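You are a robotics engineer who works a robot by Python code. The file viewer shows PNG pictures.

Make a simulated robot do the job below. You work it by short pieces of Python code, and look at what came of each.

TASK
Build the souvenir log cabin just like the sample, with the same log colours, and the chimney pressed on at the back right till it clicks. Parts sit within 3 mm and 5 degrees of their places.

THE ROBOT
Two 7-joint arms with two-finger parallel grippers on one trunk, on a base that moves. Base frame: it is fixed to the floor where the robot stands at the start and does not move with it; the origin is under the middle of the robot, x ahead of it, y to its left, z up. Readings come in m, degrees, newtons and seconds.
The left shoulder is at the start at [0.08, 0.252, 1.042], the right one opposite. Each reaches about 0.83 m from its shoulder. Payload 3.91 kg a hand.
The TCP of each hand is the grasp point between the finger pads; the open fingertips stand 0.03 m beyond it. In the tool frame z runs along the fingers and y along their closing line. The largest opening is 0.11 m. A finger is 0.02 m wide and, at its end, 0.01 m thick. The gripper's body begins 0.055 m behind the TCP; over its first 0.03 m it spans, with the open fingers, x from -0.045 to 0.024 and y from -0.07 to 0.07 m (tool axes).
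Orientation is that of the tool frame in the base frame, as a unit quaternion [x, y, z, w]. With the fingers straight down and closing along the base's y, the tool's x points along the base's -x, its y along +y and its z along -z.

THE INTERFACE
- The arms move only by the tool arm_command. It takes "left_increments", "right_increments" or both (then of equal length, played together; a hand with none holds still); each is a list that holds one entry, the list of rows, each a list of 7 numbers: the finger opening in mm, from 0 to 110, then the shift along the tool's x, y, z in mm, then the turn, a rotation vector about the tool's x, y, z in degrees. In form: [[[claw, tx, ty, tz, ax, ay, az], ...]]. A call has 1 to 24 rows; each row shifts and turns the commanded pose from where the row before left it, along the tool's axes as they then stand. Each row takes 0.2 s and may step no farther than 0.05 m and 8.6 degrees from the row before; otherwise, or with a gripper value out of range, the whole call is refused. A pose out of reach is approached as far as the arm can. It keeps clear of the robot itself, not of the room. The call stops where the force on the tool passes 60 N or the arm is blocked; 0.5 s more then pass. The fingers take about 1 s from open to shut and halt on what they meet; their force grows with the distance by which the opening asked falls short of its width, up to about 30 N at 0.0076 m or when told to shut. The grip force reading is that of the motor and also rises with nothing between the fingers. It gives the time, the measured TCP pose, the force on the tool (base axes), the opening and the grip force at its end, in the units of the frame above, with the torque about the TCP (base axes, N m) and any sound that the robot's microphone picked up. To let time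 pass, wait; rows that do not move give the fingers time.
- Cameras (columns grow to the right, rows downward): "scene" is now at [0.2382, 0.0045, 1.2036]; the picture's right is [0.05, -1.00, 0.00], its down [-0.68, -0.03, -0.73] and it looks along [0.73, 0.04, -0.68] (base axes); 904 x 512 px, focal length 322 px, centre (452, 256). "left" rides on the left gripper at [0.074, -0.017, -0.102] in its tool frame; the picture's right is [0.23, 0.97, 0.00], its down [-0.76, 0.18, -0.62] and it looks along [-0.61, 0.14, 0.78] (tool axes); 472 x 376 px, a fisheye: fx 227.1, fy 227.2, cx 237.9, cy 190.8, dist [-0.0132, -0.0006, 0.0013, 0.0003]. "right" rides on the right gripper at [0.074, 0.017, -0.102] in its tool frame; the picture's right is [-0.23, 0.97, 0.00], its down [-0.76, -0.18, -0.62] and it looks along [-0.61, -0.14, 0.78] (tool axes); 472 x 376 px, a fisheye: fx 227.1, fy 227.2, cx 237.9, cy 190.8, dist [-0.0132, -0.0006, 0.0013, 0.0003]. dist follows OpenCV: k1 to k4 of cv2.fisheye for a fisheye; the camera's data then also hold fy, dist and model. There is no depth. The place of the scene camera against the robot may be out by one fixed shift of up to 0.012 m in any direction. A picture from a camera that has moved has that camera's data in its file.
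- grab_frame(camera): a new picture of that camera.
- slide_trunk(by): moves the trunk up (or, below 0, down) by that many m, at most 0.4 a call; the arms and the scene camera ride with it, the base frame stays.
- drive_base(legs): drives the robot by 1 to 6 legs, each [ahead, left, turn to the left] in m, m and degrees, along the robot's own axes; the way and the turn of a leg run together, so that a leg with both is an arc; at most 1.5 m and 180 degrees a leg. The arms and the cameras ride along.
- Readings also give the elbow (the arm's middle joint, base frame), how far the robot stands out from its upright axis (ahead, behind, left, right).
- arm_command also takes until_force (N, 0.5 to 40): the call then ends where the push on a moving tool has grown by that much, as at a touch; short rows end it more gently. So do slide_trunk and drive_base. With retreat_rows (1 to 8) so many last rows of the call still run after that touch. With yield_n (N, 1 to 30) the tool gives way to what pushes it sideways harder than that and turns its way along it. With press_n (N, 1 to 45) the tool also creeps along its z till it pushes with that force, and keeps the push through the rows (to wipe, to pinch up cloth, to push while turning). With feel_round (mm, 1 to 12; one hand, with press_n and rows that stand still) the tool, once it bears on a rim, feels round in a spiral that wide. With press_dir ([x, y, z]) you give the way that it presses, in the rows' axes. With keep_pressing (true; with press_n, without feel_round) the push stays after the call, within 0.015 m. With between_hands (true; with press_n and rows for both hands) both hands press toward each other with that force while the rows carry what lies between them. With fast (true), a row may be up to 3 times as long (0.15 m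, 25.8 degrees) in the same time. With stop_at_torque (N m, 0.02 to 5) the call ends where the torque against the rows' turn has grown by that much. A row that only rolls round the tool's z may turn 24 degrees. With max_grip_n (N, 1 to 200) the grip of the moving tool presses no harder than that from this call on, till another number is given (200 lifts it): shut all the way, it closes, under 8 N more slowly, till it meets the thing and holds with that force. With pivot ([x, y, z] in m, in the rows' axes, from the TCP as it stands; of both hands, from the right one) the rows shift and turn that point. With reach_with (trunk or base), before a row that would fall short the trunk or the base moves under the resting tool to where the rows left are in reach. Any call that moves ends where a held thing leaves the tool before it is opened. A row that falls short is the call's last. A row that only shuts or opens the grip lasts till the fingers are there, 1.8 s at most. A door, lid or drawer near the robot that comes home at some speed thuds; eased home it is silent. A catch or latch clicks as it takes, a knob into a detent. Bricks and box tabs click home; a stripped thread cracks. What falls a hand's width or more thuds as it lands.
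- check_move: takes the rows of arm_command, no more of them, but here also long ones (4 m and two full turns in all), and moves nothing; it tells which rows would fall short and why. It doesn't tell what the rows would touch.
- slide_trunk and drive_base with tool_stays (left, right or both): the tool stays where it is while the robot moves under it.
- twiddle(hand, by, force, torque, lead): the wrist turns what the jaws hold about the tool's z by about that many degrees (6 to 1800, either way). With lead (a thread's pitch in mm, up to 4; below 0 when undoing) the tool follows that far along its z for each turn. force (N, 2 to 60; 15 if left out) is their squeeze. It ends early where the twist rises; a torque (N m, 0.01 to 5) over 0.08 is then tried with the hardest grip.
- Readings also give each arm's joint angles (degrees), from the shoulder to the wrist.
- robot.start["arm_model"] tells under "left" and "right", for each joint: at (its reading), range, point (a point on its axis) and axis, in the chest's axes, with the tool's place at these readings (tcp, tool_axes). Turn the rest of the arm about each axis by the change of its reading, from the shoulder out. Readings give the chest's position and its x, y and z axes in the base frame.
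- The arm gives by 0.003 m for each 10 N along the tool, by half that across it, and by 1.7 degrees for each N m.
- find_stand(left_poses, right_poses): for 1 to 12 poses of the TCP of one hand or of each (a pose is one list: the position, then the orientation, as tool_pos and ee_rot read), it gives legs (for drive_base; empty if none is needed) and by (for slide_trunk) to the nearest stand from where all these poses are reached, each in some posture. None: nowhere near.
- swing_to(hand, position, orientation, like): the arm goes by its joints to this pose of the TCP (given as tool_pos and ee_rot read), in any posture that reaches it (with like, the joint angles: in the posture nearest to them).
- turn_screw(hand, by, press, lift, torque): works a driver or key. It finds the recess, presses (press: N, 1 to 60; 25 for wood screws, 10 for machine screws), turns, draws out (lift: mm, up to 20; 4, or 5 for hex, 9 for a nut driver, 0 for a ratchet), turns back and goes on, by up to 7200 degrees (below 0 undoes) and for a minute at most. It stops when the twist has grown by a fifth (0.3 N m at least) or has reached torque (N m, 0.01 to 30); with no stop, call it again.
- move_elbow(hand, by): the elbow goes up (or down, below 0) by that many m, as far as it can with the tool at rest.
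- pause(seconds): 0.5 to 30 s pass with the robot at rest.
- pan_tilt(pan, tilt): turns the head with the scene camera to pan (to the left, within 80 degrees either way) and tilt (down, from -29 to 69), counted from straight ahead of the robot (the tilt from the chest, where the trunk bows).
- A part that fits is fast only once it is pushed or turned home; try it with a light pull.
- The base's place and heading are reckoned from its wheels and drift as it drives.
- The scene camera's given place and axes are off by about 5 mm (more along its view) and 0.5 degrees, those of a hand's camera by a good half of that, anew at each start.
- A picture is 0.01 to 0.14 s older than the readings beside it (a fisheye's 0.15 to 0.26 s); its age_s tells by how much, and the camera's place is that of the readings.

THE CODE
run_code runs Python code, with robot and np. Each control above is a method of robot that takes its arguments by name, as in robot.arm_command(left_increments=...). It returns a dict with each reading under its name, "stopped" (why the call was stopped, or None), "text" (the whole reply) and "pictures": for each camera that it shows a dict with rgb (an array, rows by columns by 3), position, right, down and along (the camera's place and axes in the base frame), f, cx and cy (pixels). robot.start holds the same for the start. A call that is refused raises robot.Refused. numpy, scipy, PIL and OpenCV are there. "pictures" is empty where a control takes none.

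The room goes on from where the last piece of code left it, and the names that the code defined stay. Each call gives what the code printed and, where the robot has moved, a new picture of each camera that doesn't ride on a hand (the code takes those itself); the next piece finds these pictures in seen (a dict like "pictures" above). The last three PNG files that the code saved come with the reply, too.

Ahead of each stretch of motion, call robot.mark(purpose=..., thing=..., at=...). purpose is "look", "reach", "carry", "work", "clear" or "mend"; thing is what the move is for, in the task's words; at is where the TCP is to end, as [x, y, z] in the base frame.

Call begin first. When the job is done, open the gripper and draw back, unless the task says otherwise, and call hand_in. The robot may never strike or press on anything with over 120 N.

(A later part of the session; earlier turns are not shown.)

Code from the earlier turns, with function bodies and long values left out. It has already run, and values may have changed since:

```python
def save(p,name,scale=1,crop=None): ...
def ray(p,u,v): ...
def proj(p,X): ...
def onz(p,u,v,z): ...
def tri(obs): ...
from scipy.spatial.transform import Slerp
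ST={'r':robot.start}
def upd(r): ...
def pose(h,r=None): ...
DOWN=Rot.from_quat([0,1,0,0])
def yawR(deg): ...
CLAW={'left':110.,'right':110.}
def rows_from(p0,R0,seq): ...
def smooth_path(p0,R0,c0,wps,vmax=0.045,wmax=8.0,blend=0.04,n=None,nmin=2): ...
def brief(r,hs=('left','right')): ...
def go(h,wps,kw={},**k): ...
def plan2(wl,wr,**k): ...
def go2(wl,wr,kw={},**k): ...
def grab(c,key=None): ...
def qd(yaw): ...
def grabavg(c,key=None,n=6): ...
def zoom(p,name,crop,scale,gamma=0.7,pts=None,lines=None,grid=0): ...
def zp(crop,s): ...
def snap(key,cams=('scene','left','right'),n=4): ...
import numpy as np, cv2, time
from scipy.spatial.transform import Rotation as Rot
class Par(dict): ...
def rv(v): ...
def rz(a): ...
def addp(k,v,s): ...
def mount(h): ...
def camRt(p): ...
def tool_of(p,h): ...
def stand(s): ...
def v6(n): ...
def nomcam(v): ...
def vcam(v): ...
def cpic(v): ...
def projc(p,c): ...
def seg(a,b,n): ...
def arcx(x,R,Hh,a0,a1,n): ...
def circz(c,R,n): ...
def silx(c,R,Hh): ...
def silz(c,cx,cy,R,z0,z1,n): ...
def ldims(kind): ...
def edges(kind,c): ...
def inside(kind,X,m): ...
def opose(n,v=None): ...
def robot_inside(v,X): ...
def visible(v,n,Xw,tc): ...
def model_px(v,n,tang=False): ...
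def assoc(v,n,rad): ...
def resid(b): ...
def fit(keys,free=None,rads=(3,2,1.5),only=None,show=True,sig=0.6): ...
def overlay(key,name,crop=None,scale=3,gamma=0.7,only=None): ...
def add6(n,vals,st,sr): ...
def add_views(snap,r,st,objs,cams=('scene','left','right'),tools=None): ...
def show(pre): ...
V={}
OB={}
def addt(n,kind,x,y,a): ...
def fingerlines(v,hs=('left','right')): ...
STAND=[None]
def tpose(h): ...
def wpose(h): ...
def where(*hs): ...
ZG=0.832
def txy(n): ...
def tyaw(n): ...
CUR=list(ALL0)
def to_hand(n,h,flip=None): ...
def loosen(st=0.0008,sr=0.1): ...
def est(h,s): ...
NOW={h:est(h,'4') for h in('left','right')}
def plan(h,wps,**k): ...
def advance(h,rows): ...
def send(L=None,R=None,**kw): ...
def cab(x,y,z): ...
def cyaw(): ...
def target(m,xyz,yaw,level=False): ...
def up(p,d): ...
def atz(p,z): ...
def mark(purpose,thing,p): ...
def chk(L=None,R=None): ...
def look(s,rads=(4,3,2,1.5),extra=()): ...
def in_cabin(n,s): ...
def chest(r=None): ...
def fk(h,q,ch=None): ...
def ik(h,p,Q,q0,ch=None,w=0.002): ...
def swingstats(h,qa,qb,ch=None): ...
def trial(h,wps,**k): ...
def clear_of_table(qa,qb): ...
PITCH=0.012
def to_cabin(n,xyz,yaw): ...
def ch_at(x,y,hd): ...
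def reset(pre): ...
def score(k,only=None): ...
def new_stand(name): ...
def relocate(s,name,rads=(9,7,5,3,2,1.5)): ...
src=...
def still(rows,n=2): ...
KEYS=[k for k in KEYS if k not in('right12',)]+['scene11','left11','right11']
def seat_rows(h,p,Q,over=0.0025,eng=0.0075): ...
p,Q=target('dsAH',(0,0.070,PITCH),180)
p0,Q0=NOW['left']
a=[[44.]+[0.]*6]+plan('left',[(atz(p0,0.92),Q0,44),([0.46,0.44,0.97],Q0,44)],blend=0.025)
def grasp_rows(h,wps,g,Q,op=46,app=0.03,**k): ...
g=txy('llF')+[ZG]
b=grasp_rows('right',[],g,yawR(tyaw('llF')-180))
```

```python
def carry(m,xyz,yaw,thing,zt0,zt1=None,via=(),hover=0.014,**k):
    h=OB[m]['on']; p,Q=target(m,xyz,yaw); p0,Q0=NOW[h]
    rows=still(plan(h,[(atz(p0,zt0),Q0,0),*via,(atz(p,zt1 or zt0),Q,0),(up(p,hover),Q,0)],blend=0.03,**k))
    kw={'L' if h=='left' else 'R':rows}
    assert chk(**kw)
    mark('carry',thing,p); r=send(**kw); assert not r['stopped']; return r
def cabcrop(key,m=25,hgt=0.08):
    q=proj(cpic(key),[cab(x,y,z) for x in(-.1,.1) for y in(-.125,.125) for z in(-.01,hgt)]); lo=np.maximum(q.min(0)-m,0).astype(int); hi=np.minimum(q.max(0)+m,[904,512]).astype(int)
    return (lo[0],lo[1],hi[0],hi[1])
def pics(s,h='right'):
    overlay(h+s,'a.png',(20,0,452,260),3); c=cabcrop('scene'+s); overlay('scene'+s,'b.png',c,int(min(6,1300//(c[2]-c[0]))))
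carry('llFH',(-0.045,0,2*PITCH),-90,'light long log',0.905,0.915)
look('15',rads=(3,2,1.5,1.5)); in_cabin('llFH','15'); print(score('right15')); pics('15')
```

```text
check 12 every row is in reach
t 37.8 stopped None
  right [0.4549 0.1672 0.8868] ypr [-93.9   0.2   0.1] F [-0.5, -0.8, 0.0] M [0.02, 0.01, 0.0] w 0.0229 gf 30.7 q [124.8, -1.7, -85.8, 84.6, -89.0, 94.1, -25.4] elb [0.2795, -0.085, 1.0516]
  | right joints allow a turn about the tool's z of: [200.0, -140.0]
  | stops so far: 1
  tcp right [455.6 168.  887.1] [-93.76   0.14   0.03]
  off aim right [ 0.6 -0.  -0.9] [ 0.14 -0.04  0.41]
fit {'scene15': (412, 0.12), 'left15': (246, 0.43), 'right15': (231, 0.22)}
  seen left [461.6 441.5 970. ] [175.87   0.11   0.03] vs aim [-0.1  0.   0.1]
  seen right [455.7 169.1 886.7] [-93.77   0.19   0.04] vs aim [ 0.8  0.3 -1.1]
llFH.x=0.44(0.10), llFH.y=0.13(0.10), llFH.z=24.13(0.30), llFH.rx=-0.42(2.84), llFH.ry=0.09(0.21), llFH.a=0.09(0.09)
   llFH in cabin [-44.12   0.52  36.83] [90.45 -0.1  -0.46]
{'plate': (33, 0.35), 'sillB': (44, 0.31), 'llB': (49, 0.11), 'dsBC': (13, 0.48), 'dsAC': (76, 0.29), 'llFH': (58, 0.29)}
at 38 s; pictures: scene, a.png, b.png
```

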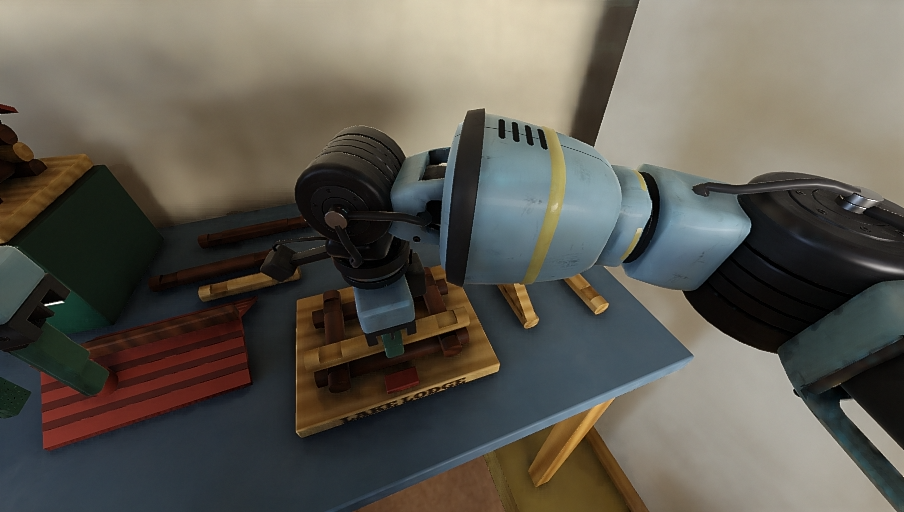

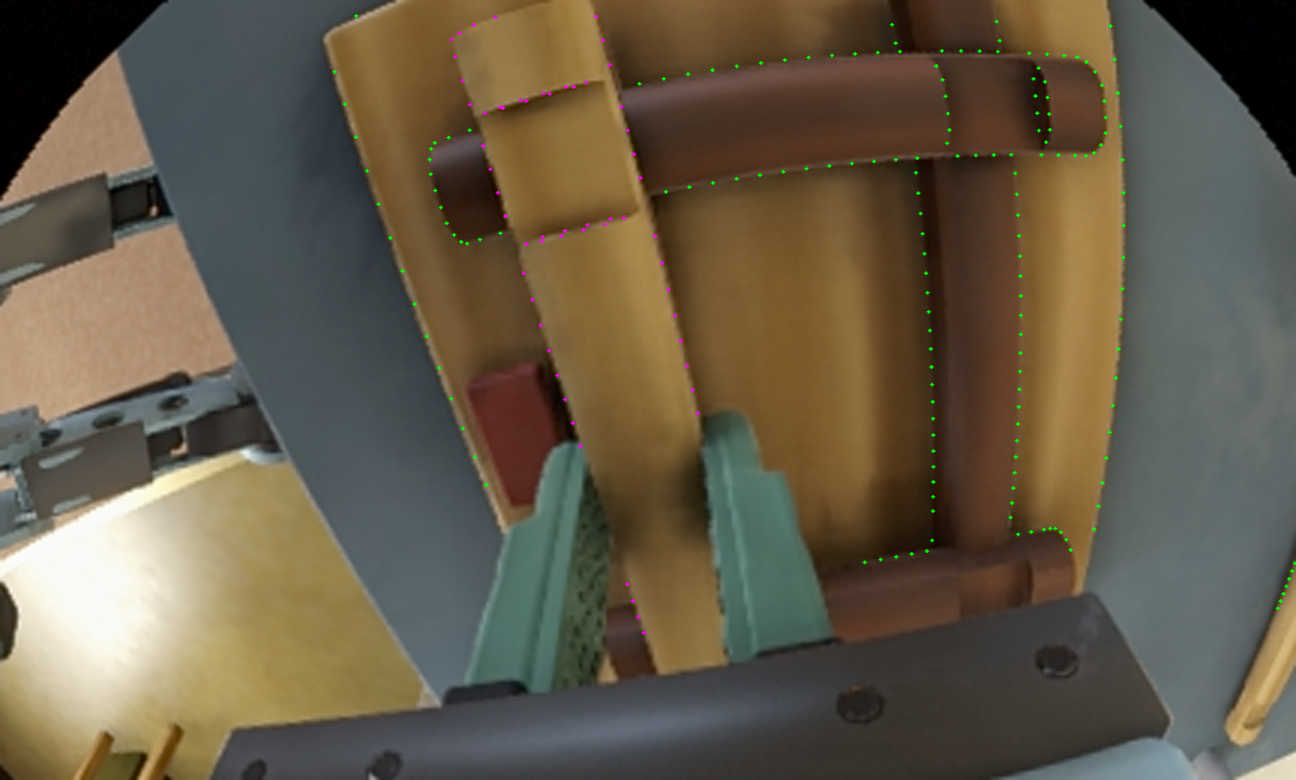

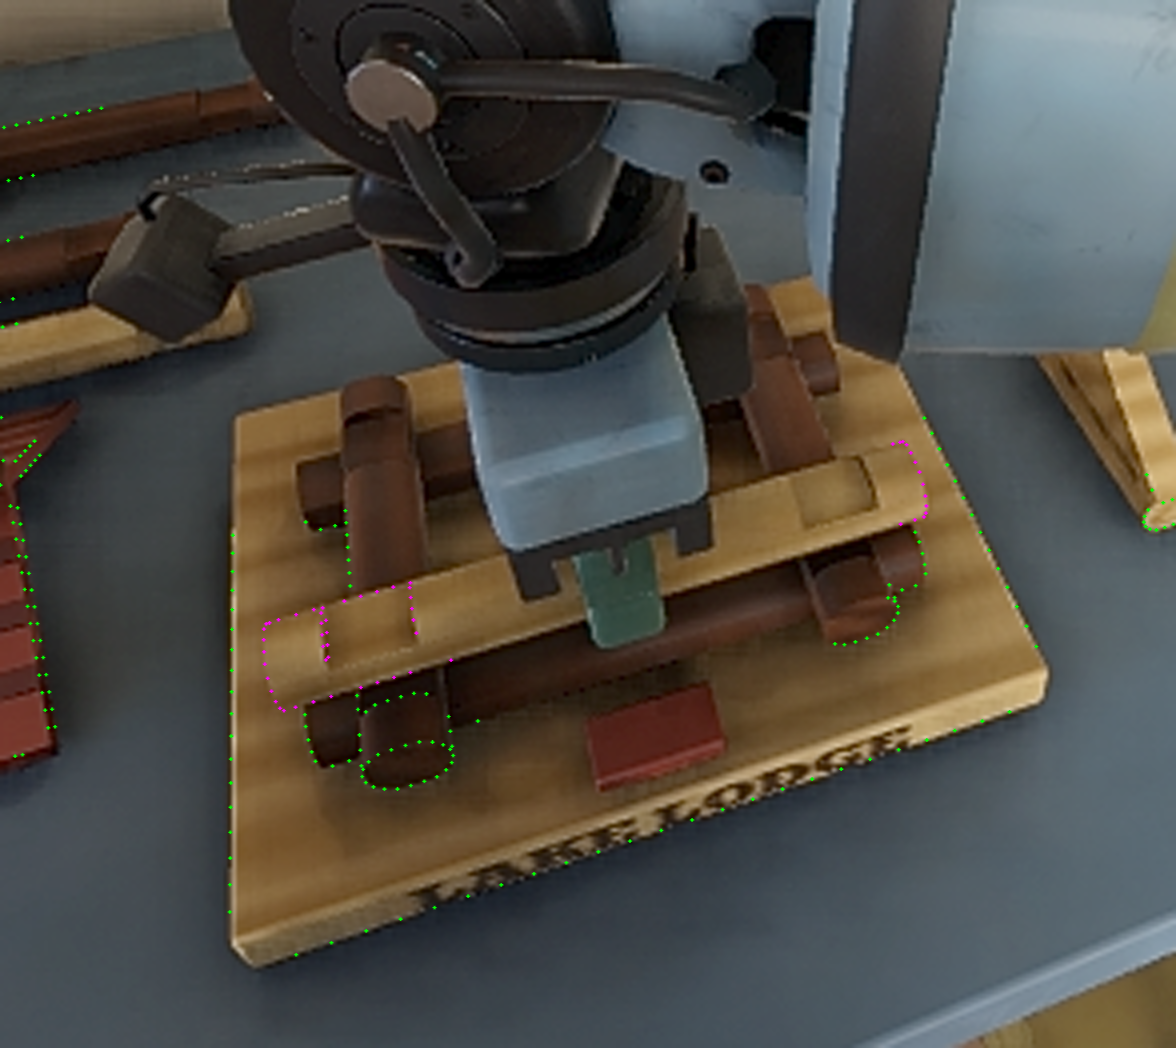

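```python
def seat(m,xyz,yaw,s,force=4,**k):
    h=OB[m]['on']; p,Q=target(m,xyz,yaw)
    r=send(**{'L' if h=='left' else 'R':seat_rows(h,p,Q,**k)},until_force=force); look(s,rads=(2.5,2,1.5,1.5)); in_cabin(m,s); pics(s,h); return r
r=seat('llFH',(-0.0448,0,2*PITCH),-89.7,'16')
```

```text
t 39.9 stopped stopped in row 6 (right hand): the force on the tool changed by as much as was asked; the commanded pose now lies on the row's line, as far along as the tool got
  right [0.4537 0.1673 0.8739] ypr [-94.5   0.    0.2] F [-0.1, -0.7, 1.0] M [-0.07, 0.02, 0.0] w 0.0229 gf 30.0 q [123.7, -1.6, -86.8, 85.2, -90.1, 93.2, -24.5] elb [0.2777, -0.0869, 1.0463]
  | right joints allow a turn about the tool's z of: [190.0, -140.0]
  | stops so far: 1
  | stopped in row 6 (right hand): the force on the tool changed by as much as was asked; the commanded pose now lies on the row's line, as far along as the tool got
  tcp right [453.9 168.3 875. ] [-94.18  -0.1    0.12]
  off aim right [-1.   0.2  3. ] [-0.11 -0.11 -0.26]
fit {'scene16': (393, 0.12), 'left16': (232, 0.41), 'right16': (224, 0.29)}
  seen left [461.6 441.5 970. ] [175.87   0.1    0.04] vs aim [0. 0. 0.]
  seen right [453.8 169.1 873.8] [-94.2   -0.04   0.08] vs aim [-0.2  0.3 -0.6]
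llFH.x=0.39(0.10), llFH.y=0.06(0.12), llFH.z=24.16(0.32), llFH.rx=-0.22(2.90), llFH.ry=0.17(0.23), llFH.a=0.04(0.10)
   llFH in cabin [-46.07   0.3   23.86] [89.97  0.22 -0.3 ]
at 40 s; pictures: scene, a.png, b.png
```

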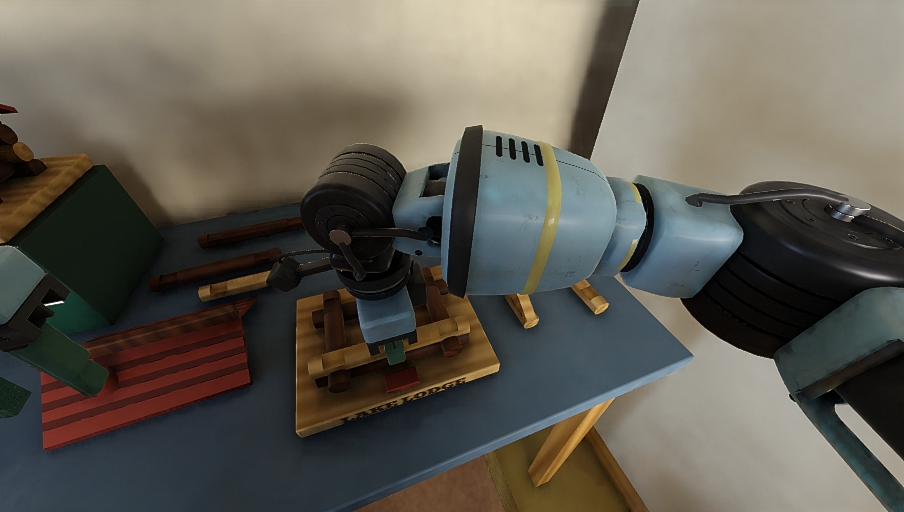

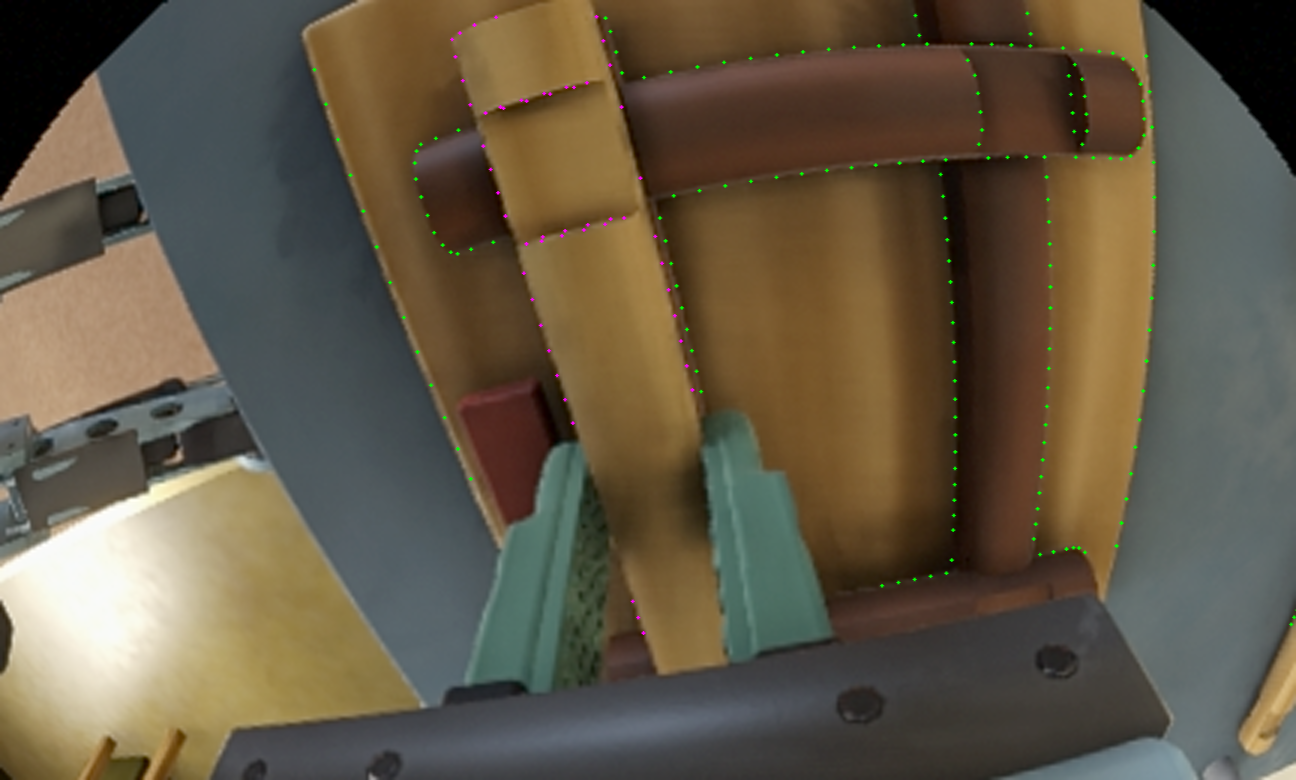

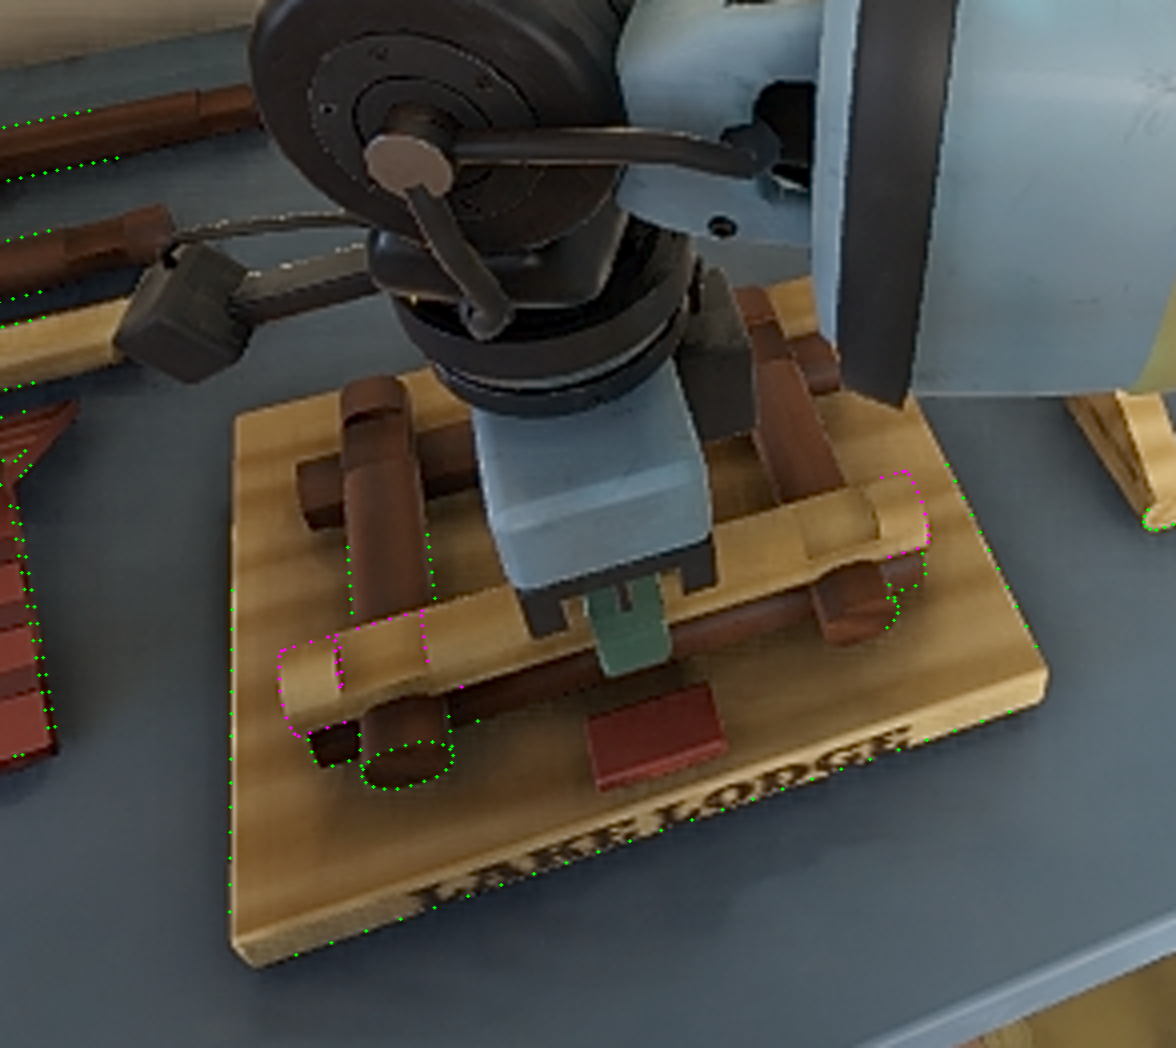

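```python
def release_rows(h,wps,z,op=44,**k):
    p0,Q0=NOW[h]; c=CLAW[h]; CLAW[h]=op
    rows=[[float(op)]+[0.]*6]+plan(h,[(atz(p0,z),Q0,op)]+wps,blend=0.025,**k); CLAW[h]=c
    return rows
b=release_rows('right',[([0.55,0.07,0.945],yawR(-92),46)],0.93)
assert chk(R=b)
mark('clear','light long log',[0.55,0.07,0.945]); r=send(R=b); to_cabin('llF',(-0.046,0.0003,2*PITCH),90)
def leg_to(x,y,hd):
    x0,y0,h0=ST['r']['robot x, y, heading']; th=np.radians(hd-h0); d=rz(-np.radians(h0))[:2,:2]@np.array([x-x0,y-y0])
    if abs(th)>1e-3: d=np.linalg.solve(np.array([[np.sin(th),-(1-np.cos(th))],[1-np.cos(th),np.sin(th)]])/th,d)
    return [float(d[0]),float(d[1]),float(hd-h0)]
leg=leg_to(0.132,0.522,0); print(leg)
mark('reach','light long log',txy('llB')+[ZG])
r=upd(robot.drive_base(legs=[leg],tool_stays='right')); brief(r); print(r['robot x, y, heading'],r['stands out'],r['chest position'])
mark('look','cabin',[0.55,0.07,0.945])
r=upd(robot.pan_tilt(pan=-45,tilt=43)); print(r['head pan, tilt'],r['stopped'])
s=grab('scene'); print({k:v for k,v in s.items() if k!='rgb'})
```

```text
check 7 every row is in reach
t 42.2 stopped None
  right [0.5503 0.0654 0.9432] ypr [-92.3   0.2  -0. ] F [0.3, 0.4, -0.2] M [0.02, 0.0, 0.01] w 0.0469 gf 0.1 q [129.9, -3.3, -83.2, 55.1, -88.0, 99.0, -54.3] elb [0.2784, -0.0771, 1.0828]
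  | right joints allow a turn about the tool's z of: [230.0, -110.0]
  | stops so far: 1
  tcp right [549.9  68.2 943. ] [-92.14   0.2   -0.15]
  off aim right [ 0.5 -2.  -2. ] [ 0.21  0.14 -0.14]
[0.07676998469589948, 0.2633421156999773, 25.6]
t 48.6 stopped None
  left [0.4865 0.8655 0.9705] ypr [-159.     0.1    0.1] F [-0.3, 1.1, -0.9] M [-0.02, 0.02, -0.01] w 0.044 gf 0.0 q [-7.2, 101.7, 62.2, 134.1, -68.8, 98.4, 76.3] elb [0.2923, 1.0969, 1.1047]
  right [0.5535 0.0705 0.944 ] ypr [-92.1   0.3   0.2] F [0.1, -0.3, 0.3] M [-0.02, 0.03, -0.03] w 0.0469 gf 0.1 q [124.1, 83.4, -74.5, 112.9, -83.3, 104.5, -57.8] elb [0.278, -0.054, 1.0514]
  | stops so far: 1
[0.1367, 0.5271, -0.3] [0.475, 0.315, 0.643, 0.646] [0.2014, 0.5275, 1.0537]
[-45.0, 43.0] None
{'position': array([0.3476, 0.4597, 1.2041]), 'right': array([-0.7116, -0.7026,  0.    ]), 'down': array([-0.4793,  0.4855, -0.7311]), 'along': array([ 0.5137, -0.5203, -0.6822]), 'f': 322.4, 'cx': 452.0, 'cy': 256.0, 'age_s': 0.047}
at 50 s; pictures: scene
```

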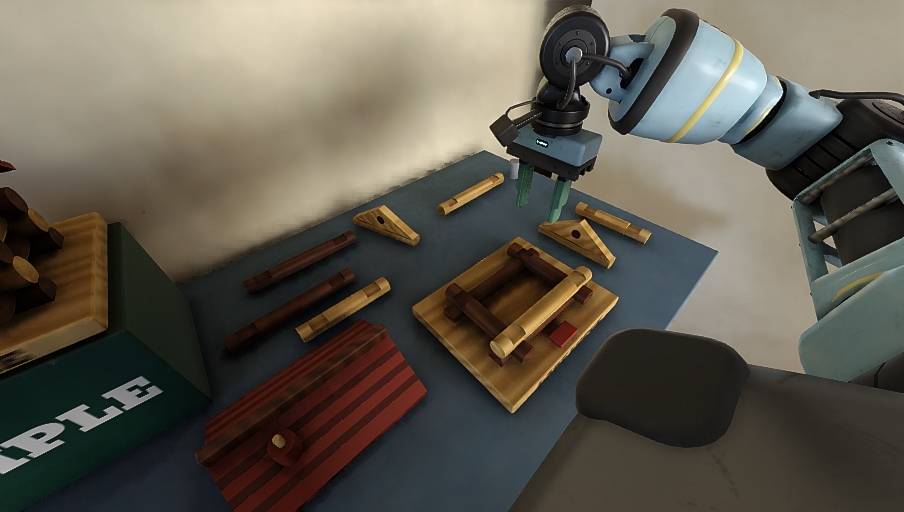

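```python
src=src.replace("""    return R@rv(dr),t+R@dt
def cpic""","""    if v.get('head'):
        d2,r2=v6(v['head']); dt=dt+d2; dr=dr+r2
    return R@rv(dr),t+R@dt
def cpic""").replace("plate=PLATE[0])\n        add6","plate=PLATE[0],head=HEAD[0] if c=='scene' else None)\n        add6"); exec(src)
HEAD=['hdB']; add6('hdB',[0]*6,0.003,0.1)
CAMS=('scene','right')
def look(s,rads=(3,2,1.5,1.5),extra=(),gain=0.65):
    snap(s); add_views(s,ST['r'],STAND[0],CUR); ks=[c+s for c in CAMS]
    held=tuple(n+'.' for n in CUR if OB[n]['on'] in('left','right'))
    fit(ks,rads=rads,free=lambda k:k.startswith(tuple('v_'+x+'.' for x in ks)+held+tuple(extra)))
    KEYS.extend(ks); h='right'
    p,Q=est(h,s); pa,Qa=NOW[h]; print('  seen',h,(p*1000).round(1),(Q*DOWN.inv()).as_euler('ZYX',degrees=True).round(2),'vs aim',((p-pa)*1000).round(1),(Q*Qa.inv()).as_rotvec(degrees=True).round(2))
    NOW[h]=(pa+(p-pa)*gain,Rot.from_rotvec((Q*Qa.inv()).as_rotvec()*gain)*Qa)
    if held+tuple(extra): show(held+tuple(extra))
def relocate(s,name,extra=()):
    new_stand(name); snap(s); add_views(s,ST['r'],name,CUR); ks=[c+s for c in CAMS]
    fit(['scene'+s],rads=(9,7,5,3,2),free=lambda k:k.startswith(name+'.')); show(name)
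    fit(ks,rads=(6,4,3,2,1.5,1.5),free=lambda k:k.startswith((name+'.',)+tuple('v_'+x+'.' for x in ks)+extra)); show((name,)+extra)
    KEYS.extend(ks); NOW['right']=est('right',s); NOW['left']=wpose('left')
relocate('17','stB',('hdB.',))
fit(['scene17','right17'],rads=(1.5,1.5),free=lambda k:k.startswith(('llFC.','dsAC.','dsBC.'))); show(('llFC.','dsAC.','dsBC.'))
for n,yw in(('llB',-180),('lsB',-180),('lsA',-180),('dl1',-180),('dl2',-180),('gL',-180),('gR',-180),('chim',-90)):
    print(n,end=' '); Q=yawR(tyaw(n)+yw); trial('right',[(txy(n)+[0.93],Q,46),(txy(n)+[ZG],Q,46)])
trial('right',[(cab(-.045,0,.12),yawR(-94),46),(cab(-.045,0,.069),yawR(-94),46)])
overlay('scene17','a.png',(180,130,720,512),3); overlay('right17','b.png',(0,0,472,280),3);
```

```text
fit {'scene17': (1086, 0.17)}
stB.x=-0.65(0.06), stB.y=-0.32(0.06), stB.z=0.16(0.09), stB.rx=-0.00(0.02), stB.ry=0.09(0.02), stB.a=-0.18(0.02)
fit {'scene17': (1075, 0.16), 'right17': (320, 0.22)}
hdB.x=-4.26(0.63), hdB.y=-1.92(0.60), hdB.z=-0.34(0.44), hdB.rx=-0.04(0.05), hdB.ry=-0.02(0.06), hdB.a=-0.03(0.05), stB.x=-4.48(0.35), stB.y=-2.86(0.35), stB.z=-1.25(0.28), stB.rx=-0.02(0.04), stB.ry=0.05(0.04), stB.a=-0.22(0.05)
fit {'scene17': (1075, 0.15), 'right17': (319, 0.18)}
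dsBC.x=-0.33(0.12), dsBC.y=-69.98(0.15), dsBC.z=11.70(0.27), dsBC.rx=0.02(0.99), dsBC.ry=0.09(0.28), dsBC.a=-0.04(0.19), dsAC.x=-0.36(0.30), dsAC.y=70.01(0.42), dsAC.z=12.13(0.68), dsAC.rx=0.01(1.00), dsAC.ry=0.13(0.38), dsAC.a=-0.28(0.26), llFC.x=-45.86(0.08), llFC.y=0.30(0.14), llFC.z=24.05(0.15), llFC.rx=0.00(0.99), llFC.ry=0.10(0.13), llFC.a=89.91(0.08)
llB 9 every row is in reach
lsB 15 every row is in reach
lsA 11 every row is in reach
dl1 13 every row is in reach
dl2 13 every row is in reach
gL 13 every row is in reach
gR 15 every row is in reach
chim 11 right hand would fall short: row 7, 8, 9 (row 7: the arm is stretched; short by 0.025 m and 0.0 degrees; no clear posture reaches the last pose from here; it does with the base 0.071 m ahead and -0.071 to the left and the trunk moved by -0.15; with reach_with the robot looks for a place from which the rows are in reach)
6 every row is in reach
at 50 s; pictures: scene, a.png, b.png
```

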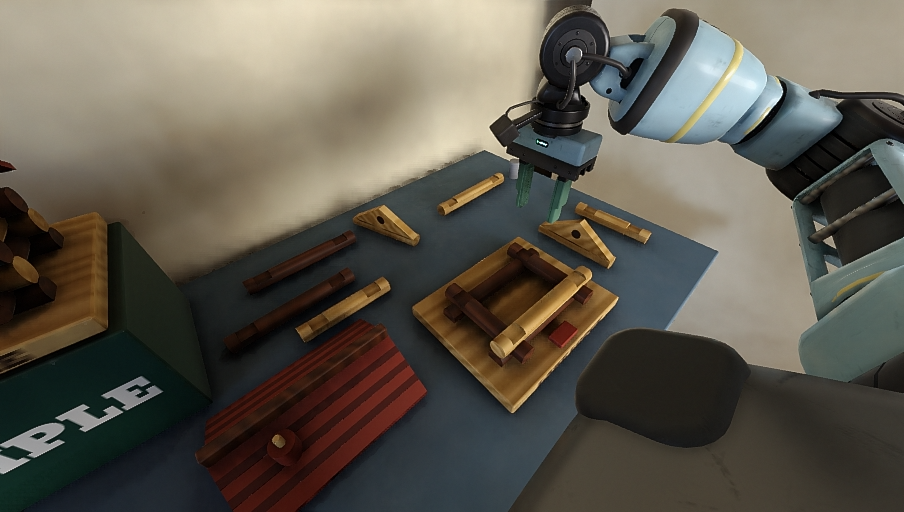

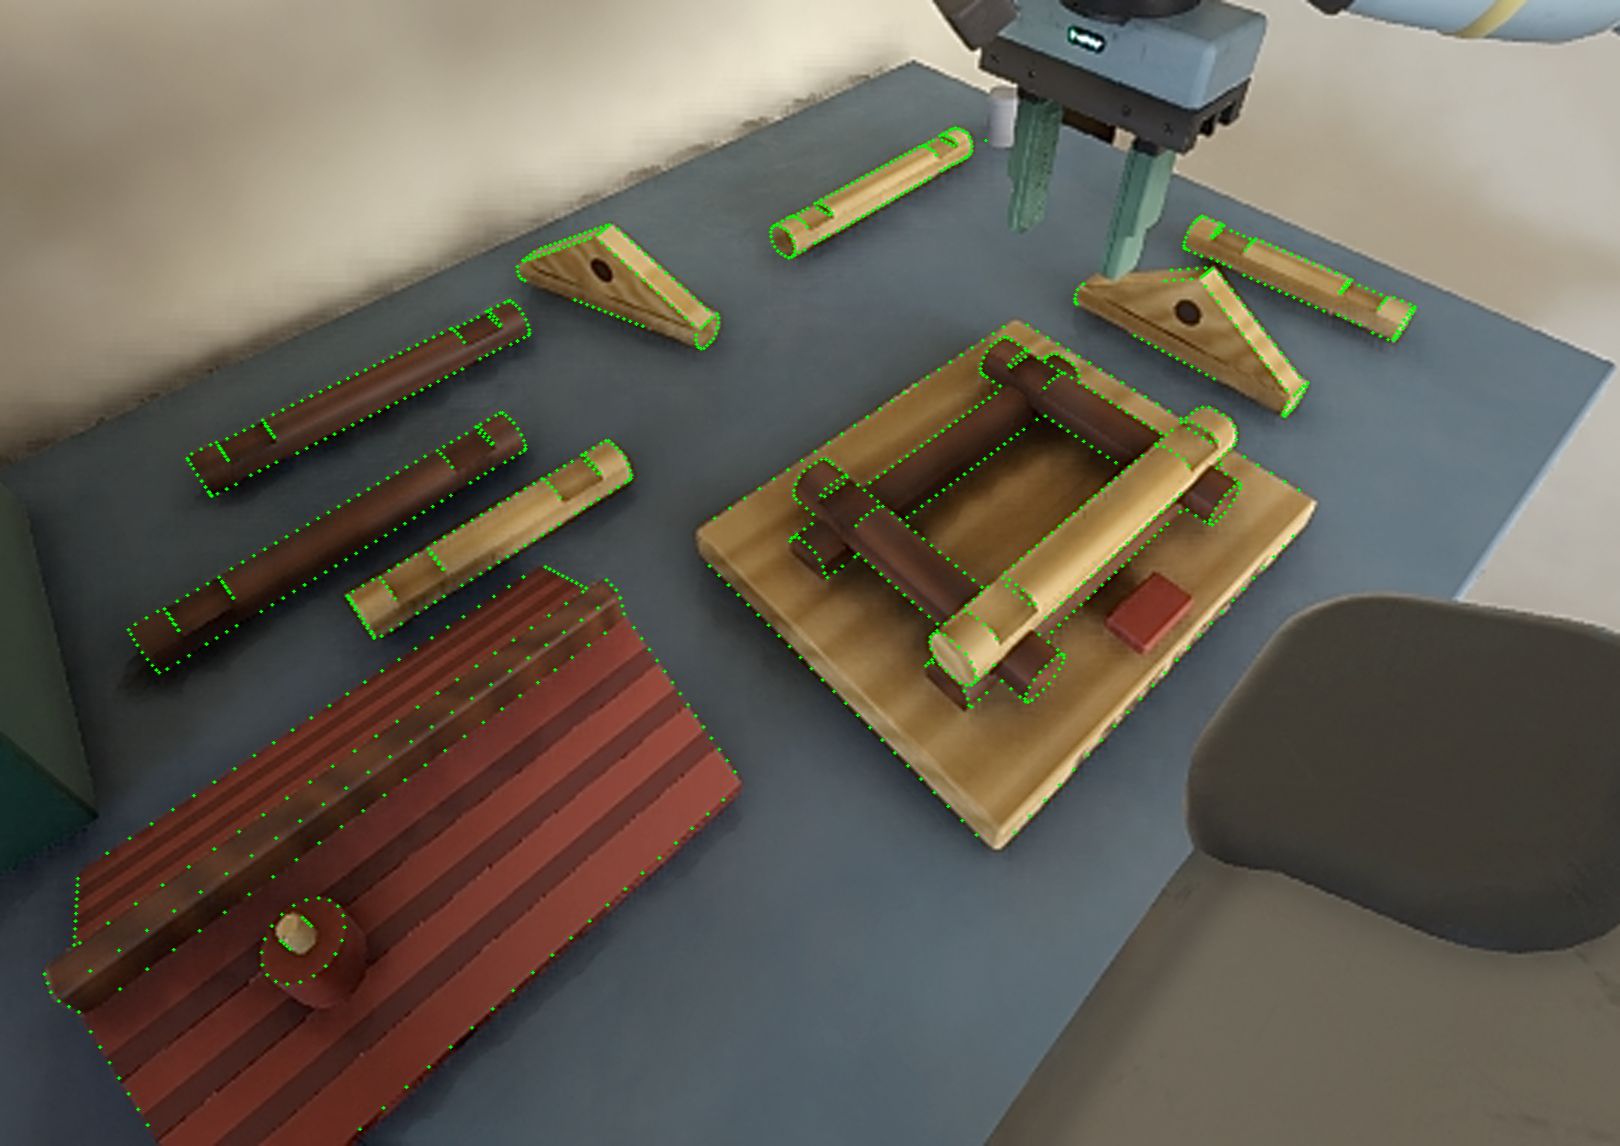

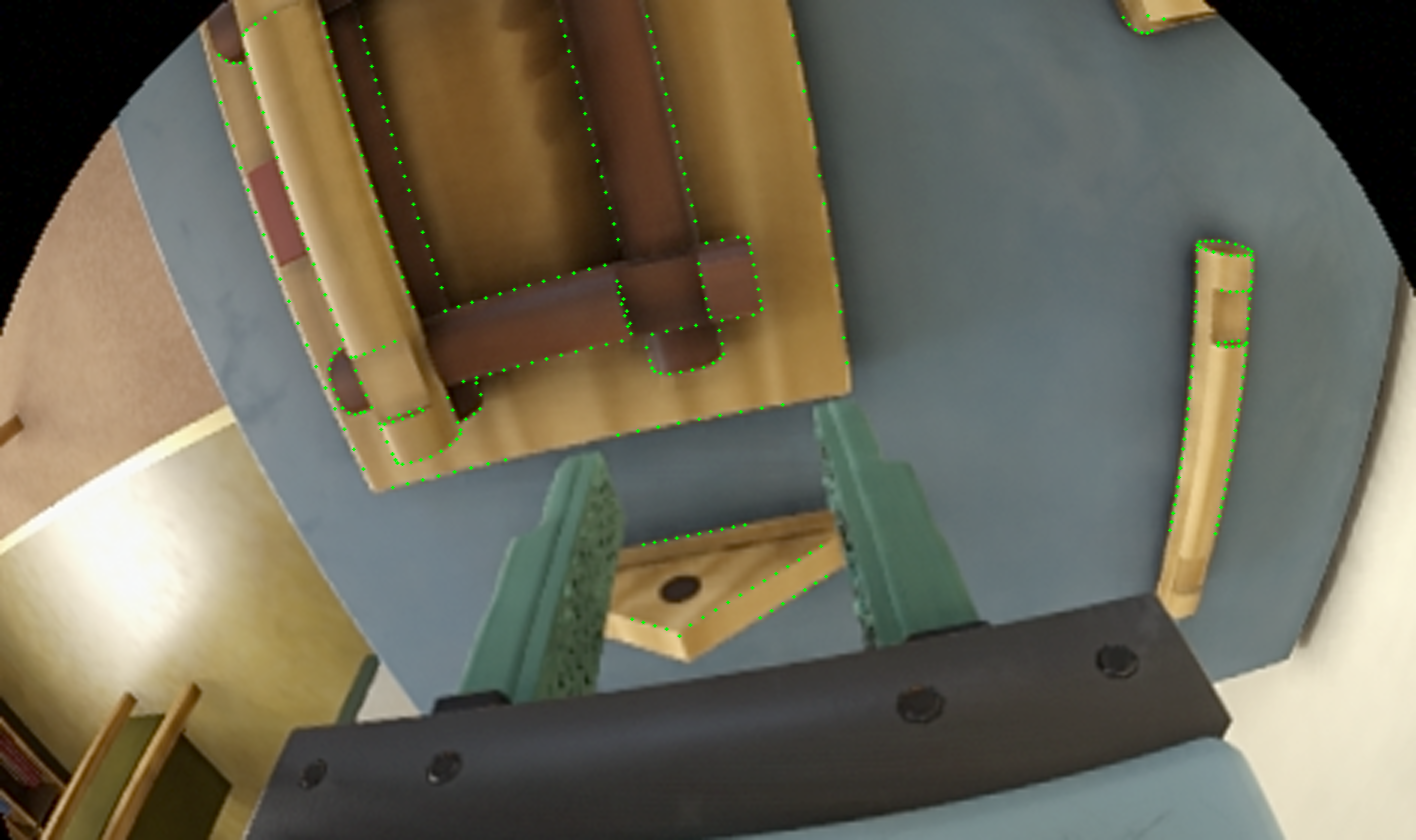

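```python
def pick(n,thing,s,dyaw=-180,z=None,wps=(),op=46,**k):
    g=txy(n)+[z or ZG]; Q=yawR(tyaw(n)+dyaw); b=grasp_rows('right',list(wps),g,Q,op=op,**k)
    assert chk(R=b); mark('reach',thing,g); r=send(R=b); assert not r['stopped']
    to_hand(n,'right'); look(s); print(score('right'+s)); overlay('right'+s,'c.png',(20,0,452,260),3); return r
r=pick('llB','light long log','18')
```

```text
check 11 every row is in reach
t 53.1 stopped None
  right [ 0.7675 -0.0258  0.8308] ypr [-91.3   0.3  -0. ] F [0.5, -0.5, 0.2] M [0.01, 0.02, -0.02] w 0.0231 gf 30.2 q [117.9, 44.6, -79.6, 34.3, -97.3, 90.3, -99.8] elb [0.4706, 0.0621, 1.0219]
  | right joints allow a turn about the tool's z of: [270.0, -70.0]
  | stops so far: 1
  tcp right [763.5 -29.4 830.5] [-91.38   0.24   0.05]
  off aim right [ 0.5  1.  -2.1] [ 0.24 -0.06  0.16]
llBH [-1.1786 -1.1386 21.3094]
fit {'scene18': (980, 0.14), 'right18': (123, 0.19)}
  seen right [763.6 -29.5 830.5] [-91.39   0.23   0.06] vs aim [ 1.3  1.  -1.5] [ 0.23 -0.07  0.15]
llBH.x=-0.76(0.11), llBH.y=0.15(0.13), llBH.z=21.99(0.37), llBH.rx=-0.33(2.69), llBH.ry=0.07(0.25), llBH.a=-0.06(0.11)
{'plate': (9, 0.71), 'lsB': (8, 0.1), 'gR': (81, 0.19), 'llBH': (56, 0.2)}
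at 53 s; pictures: scene, c.png
```

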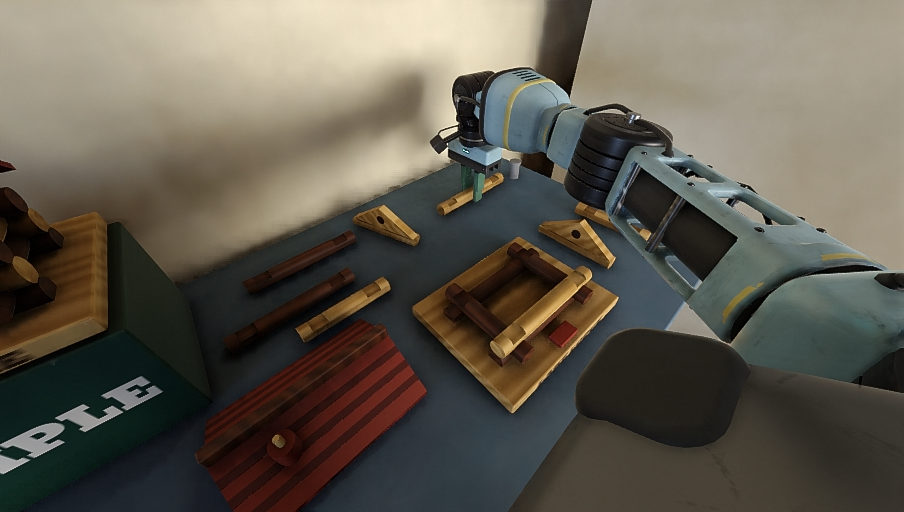

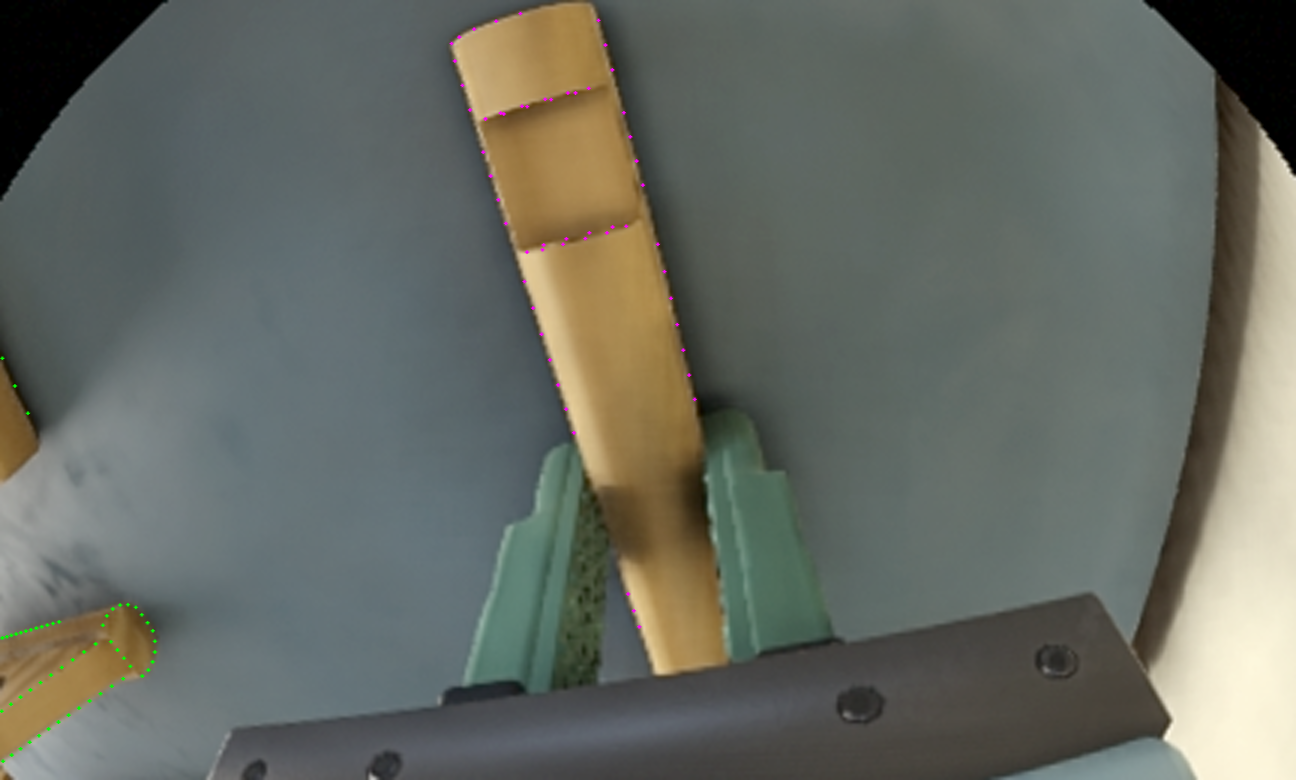

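```python
carry('llBH',(0.0447,0,2*PITCH),-90,'light long log',0.89,0.915)
look('19'); in_cabin('llBH','19'); print(score('right19')); pics('19')
```

```text
check 12 every row is in reach
t 55.7 stopped None
  right [0.5466 0.1668 0.8871] ypr [-93.7  -0.1   0.2] F [0.7, 0.1, -0.3] M [0.01, 0.0, -0.02] w 0.0231 gf 29.9 q [118.2, 76.4, -77.2, 125.2, -86.9, 96.9, -37.8] elb [0.3194, -0.043, 1.0398]
  | right joints allow a turn about the tool's z of: [210.0, -130.0]
  | stops so far: 1
  tcp right [542.4 163.5 885.1] [-93.89  -0.1    0.21]
  off aim right [-2.   0.2 -0.2] [-0.12 -0.2   0.17]
fit {'scene19': (894, 0.14), 'right19': (229, 0.23)}
  seen right [541.6 163.7 886.4] [-93.92  -0.09   0.18] vs aim [-2.8  0.3  0.6] [-0.1  -0.18  0.14]
llBH.x=-0.80(0.11), llBH.y=0.14(0.16), llBH.z=21.47(0.59), llBH.rx=-0.17(2.89), llBH.ry=0.26(0.47), llBH.a=-0.09(0.14)
   llBH in cabin [41.98  0.05 39.16] [90.12  0.35 -0.35]
{'plate': (48, 0.25), 'sillF': (14, 0.25), 'sillB': (13, 0.33), 'gL': (29, 0.39), 'dsAC': (54, 0.25), 'llFC': (70, 0.24), 'llBH': (54, 0.18)}
at 56 s; pictures: scene, a.png, b.png
```

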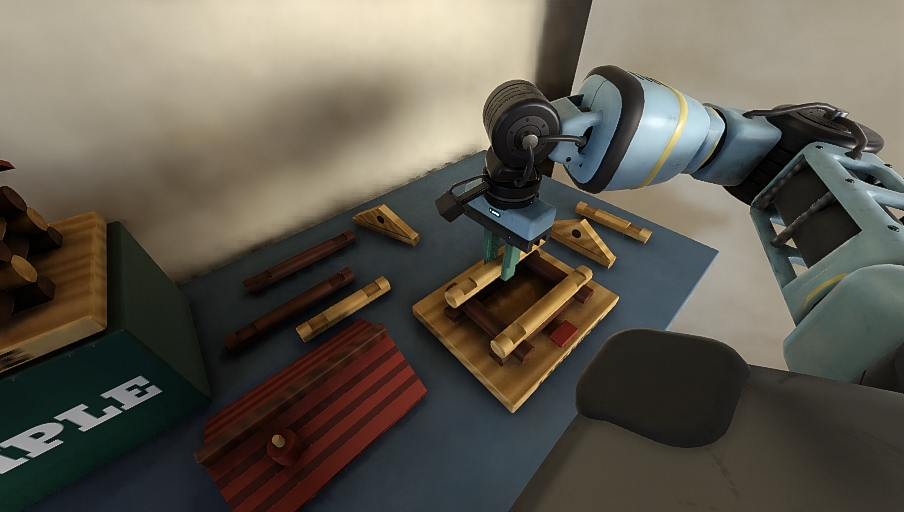

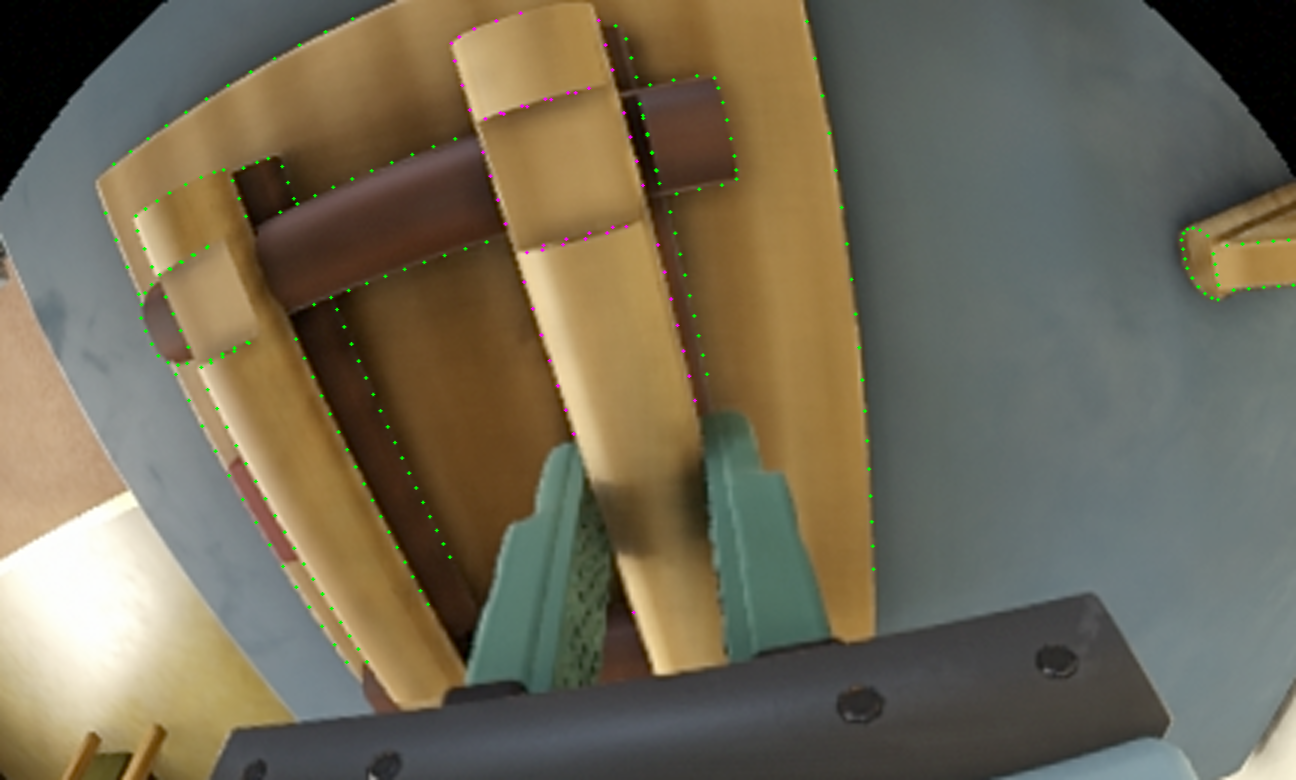

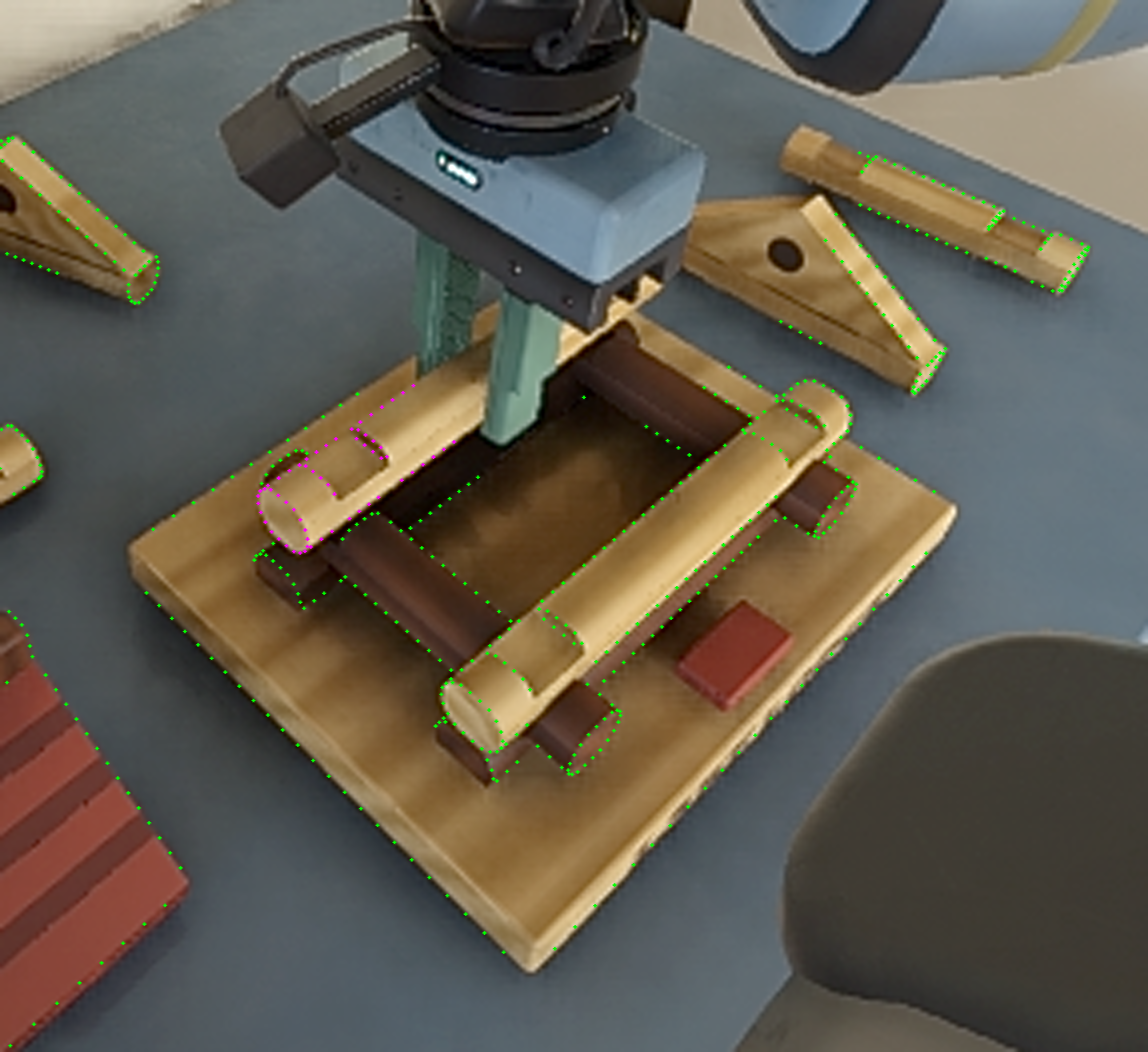

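```python
r=seat('llBH',(0.045,0,2*PITCH),-90,'20')
```

```text
t 57.2 stopped stopped in row 5 (right hand): the force on the tool changed by as much as was asked; the commanded pose now lies on the row's line, as far along as the tool got
  right [0.5506 0.1665 0.8774] ypr [-94.2   0.2  -0. ] F [-0.3, -0.7, 1.1] M [0.05, -0.05, 0.0] w 0.0231 gf 30.5 q [116.8, 75.8, -77.6, 124.2, -87.9, 95.7, -38.0] elb [0.3246, -0.04, 1.0307]
  | right joints allow a turn about the tool's z of: [210.0, -130.0]
  | stops so far: 1
  | stopped in row 5 (right hand): the force on the tool changed by as much as was asked; the commanded pose now lies on the row's line, as far along as the tool got
  tcp right [545.  162.9 877. ] [-94.4    0.02   0.01]
  off aim right [ 0.9 -0.3  7.9] [ 0.02 -0.01 -0.36]
fit {'scene20': (896, 0.13), 'right20': (212, 0.27)}
  seen right [546.3 163.6 876.8] [-94.32   0.09   0.07] vs aim [0.8 0.4 0.2] [ 0.06 -0.07  0.08]
llBH.x=-0.75(0.11), llBH.y=0.12(0.14), llBH.z=21.65(0.52), llBH.rx=-0.30(2.89), llBH.ry=0.03(0.42), llBH.a=-0.10(0.12)
   llBH in cabin [46.65  0.38 29.43] [89.71 -0.06 -0.37]
at 57 s; pictures: scene, a.png, b.png
```

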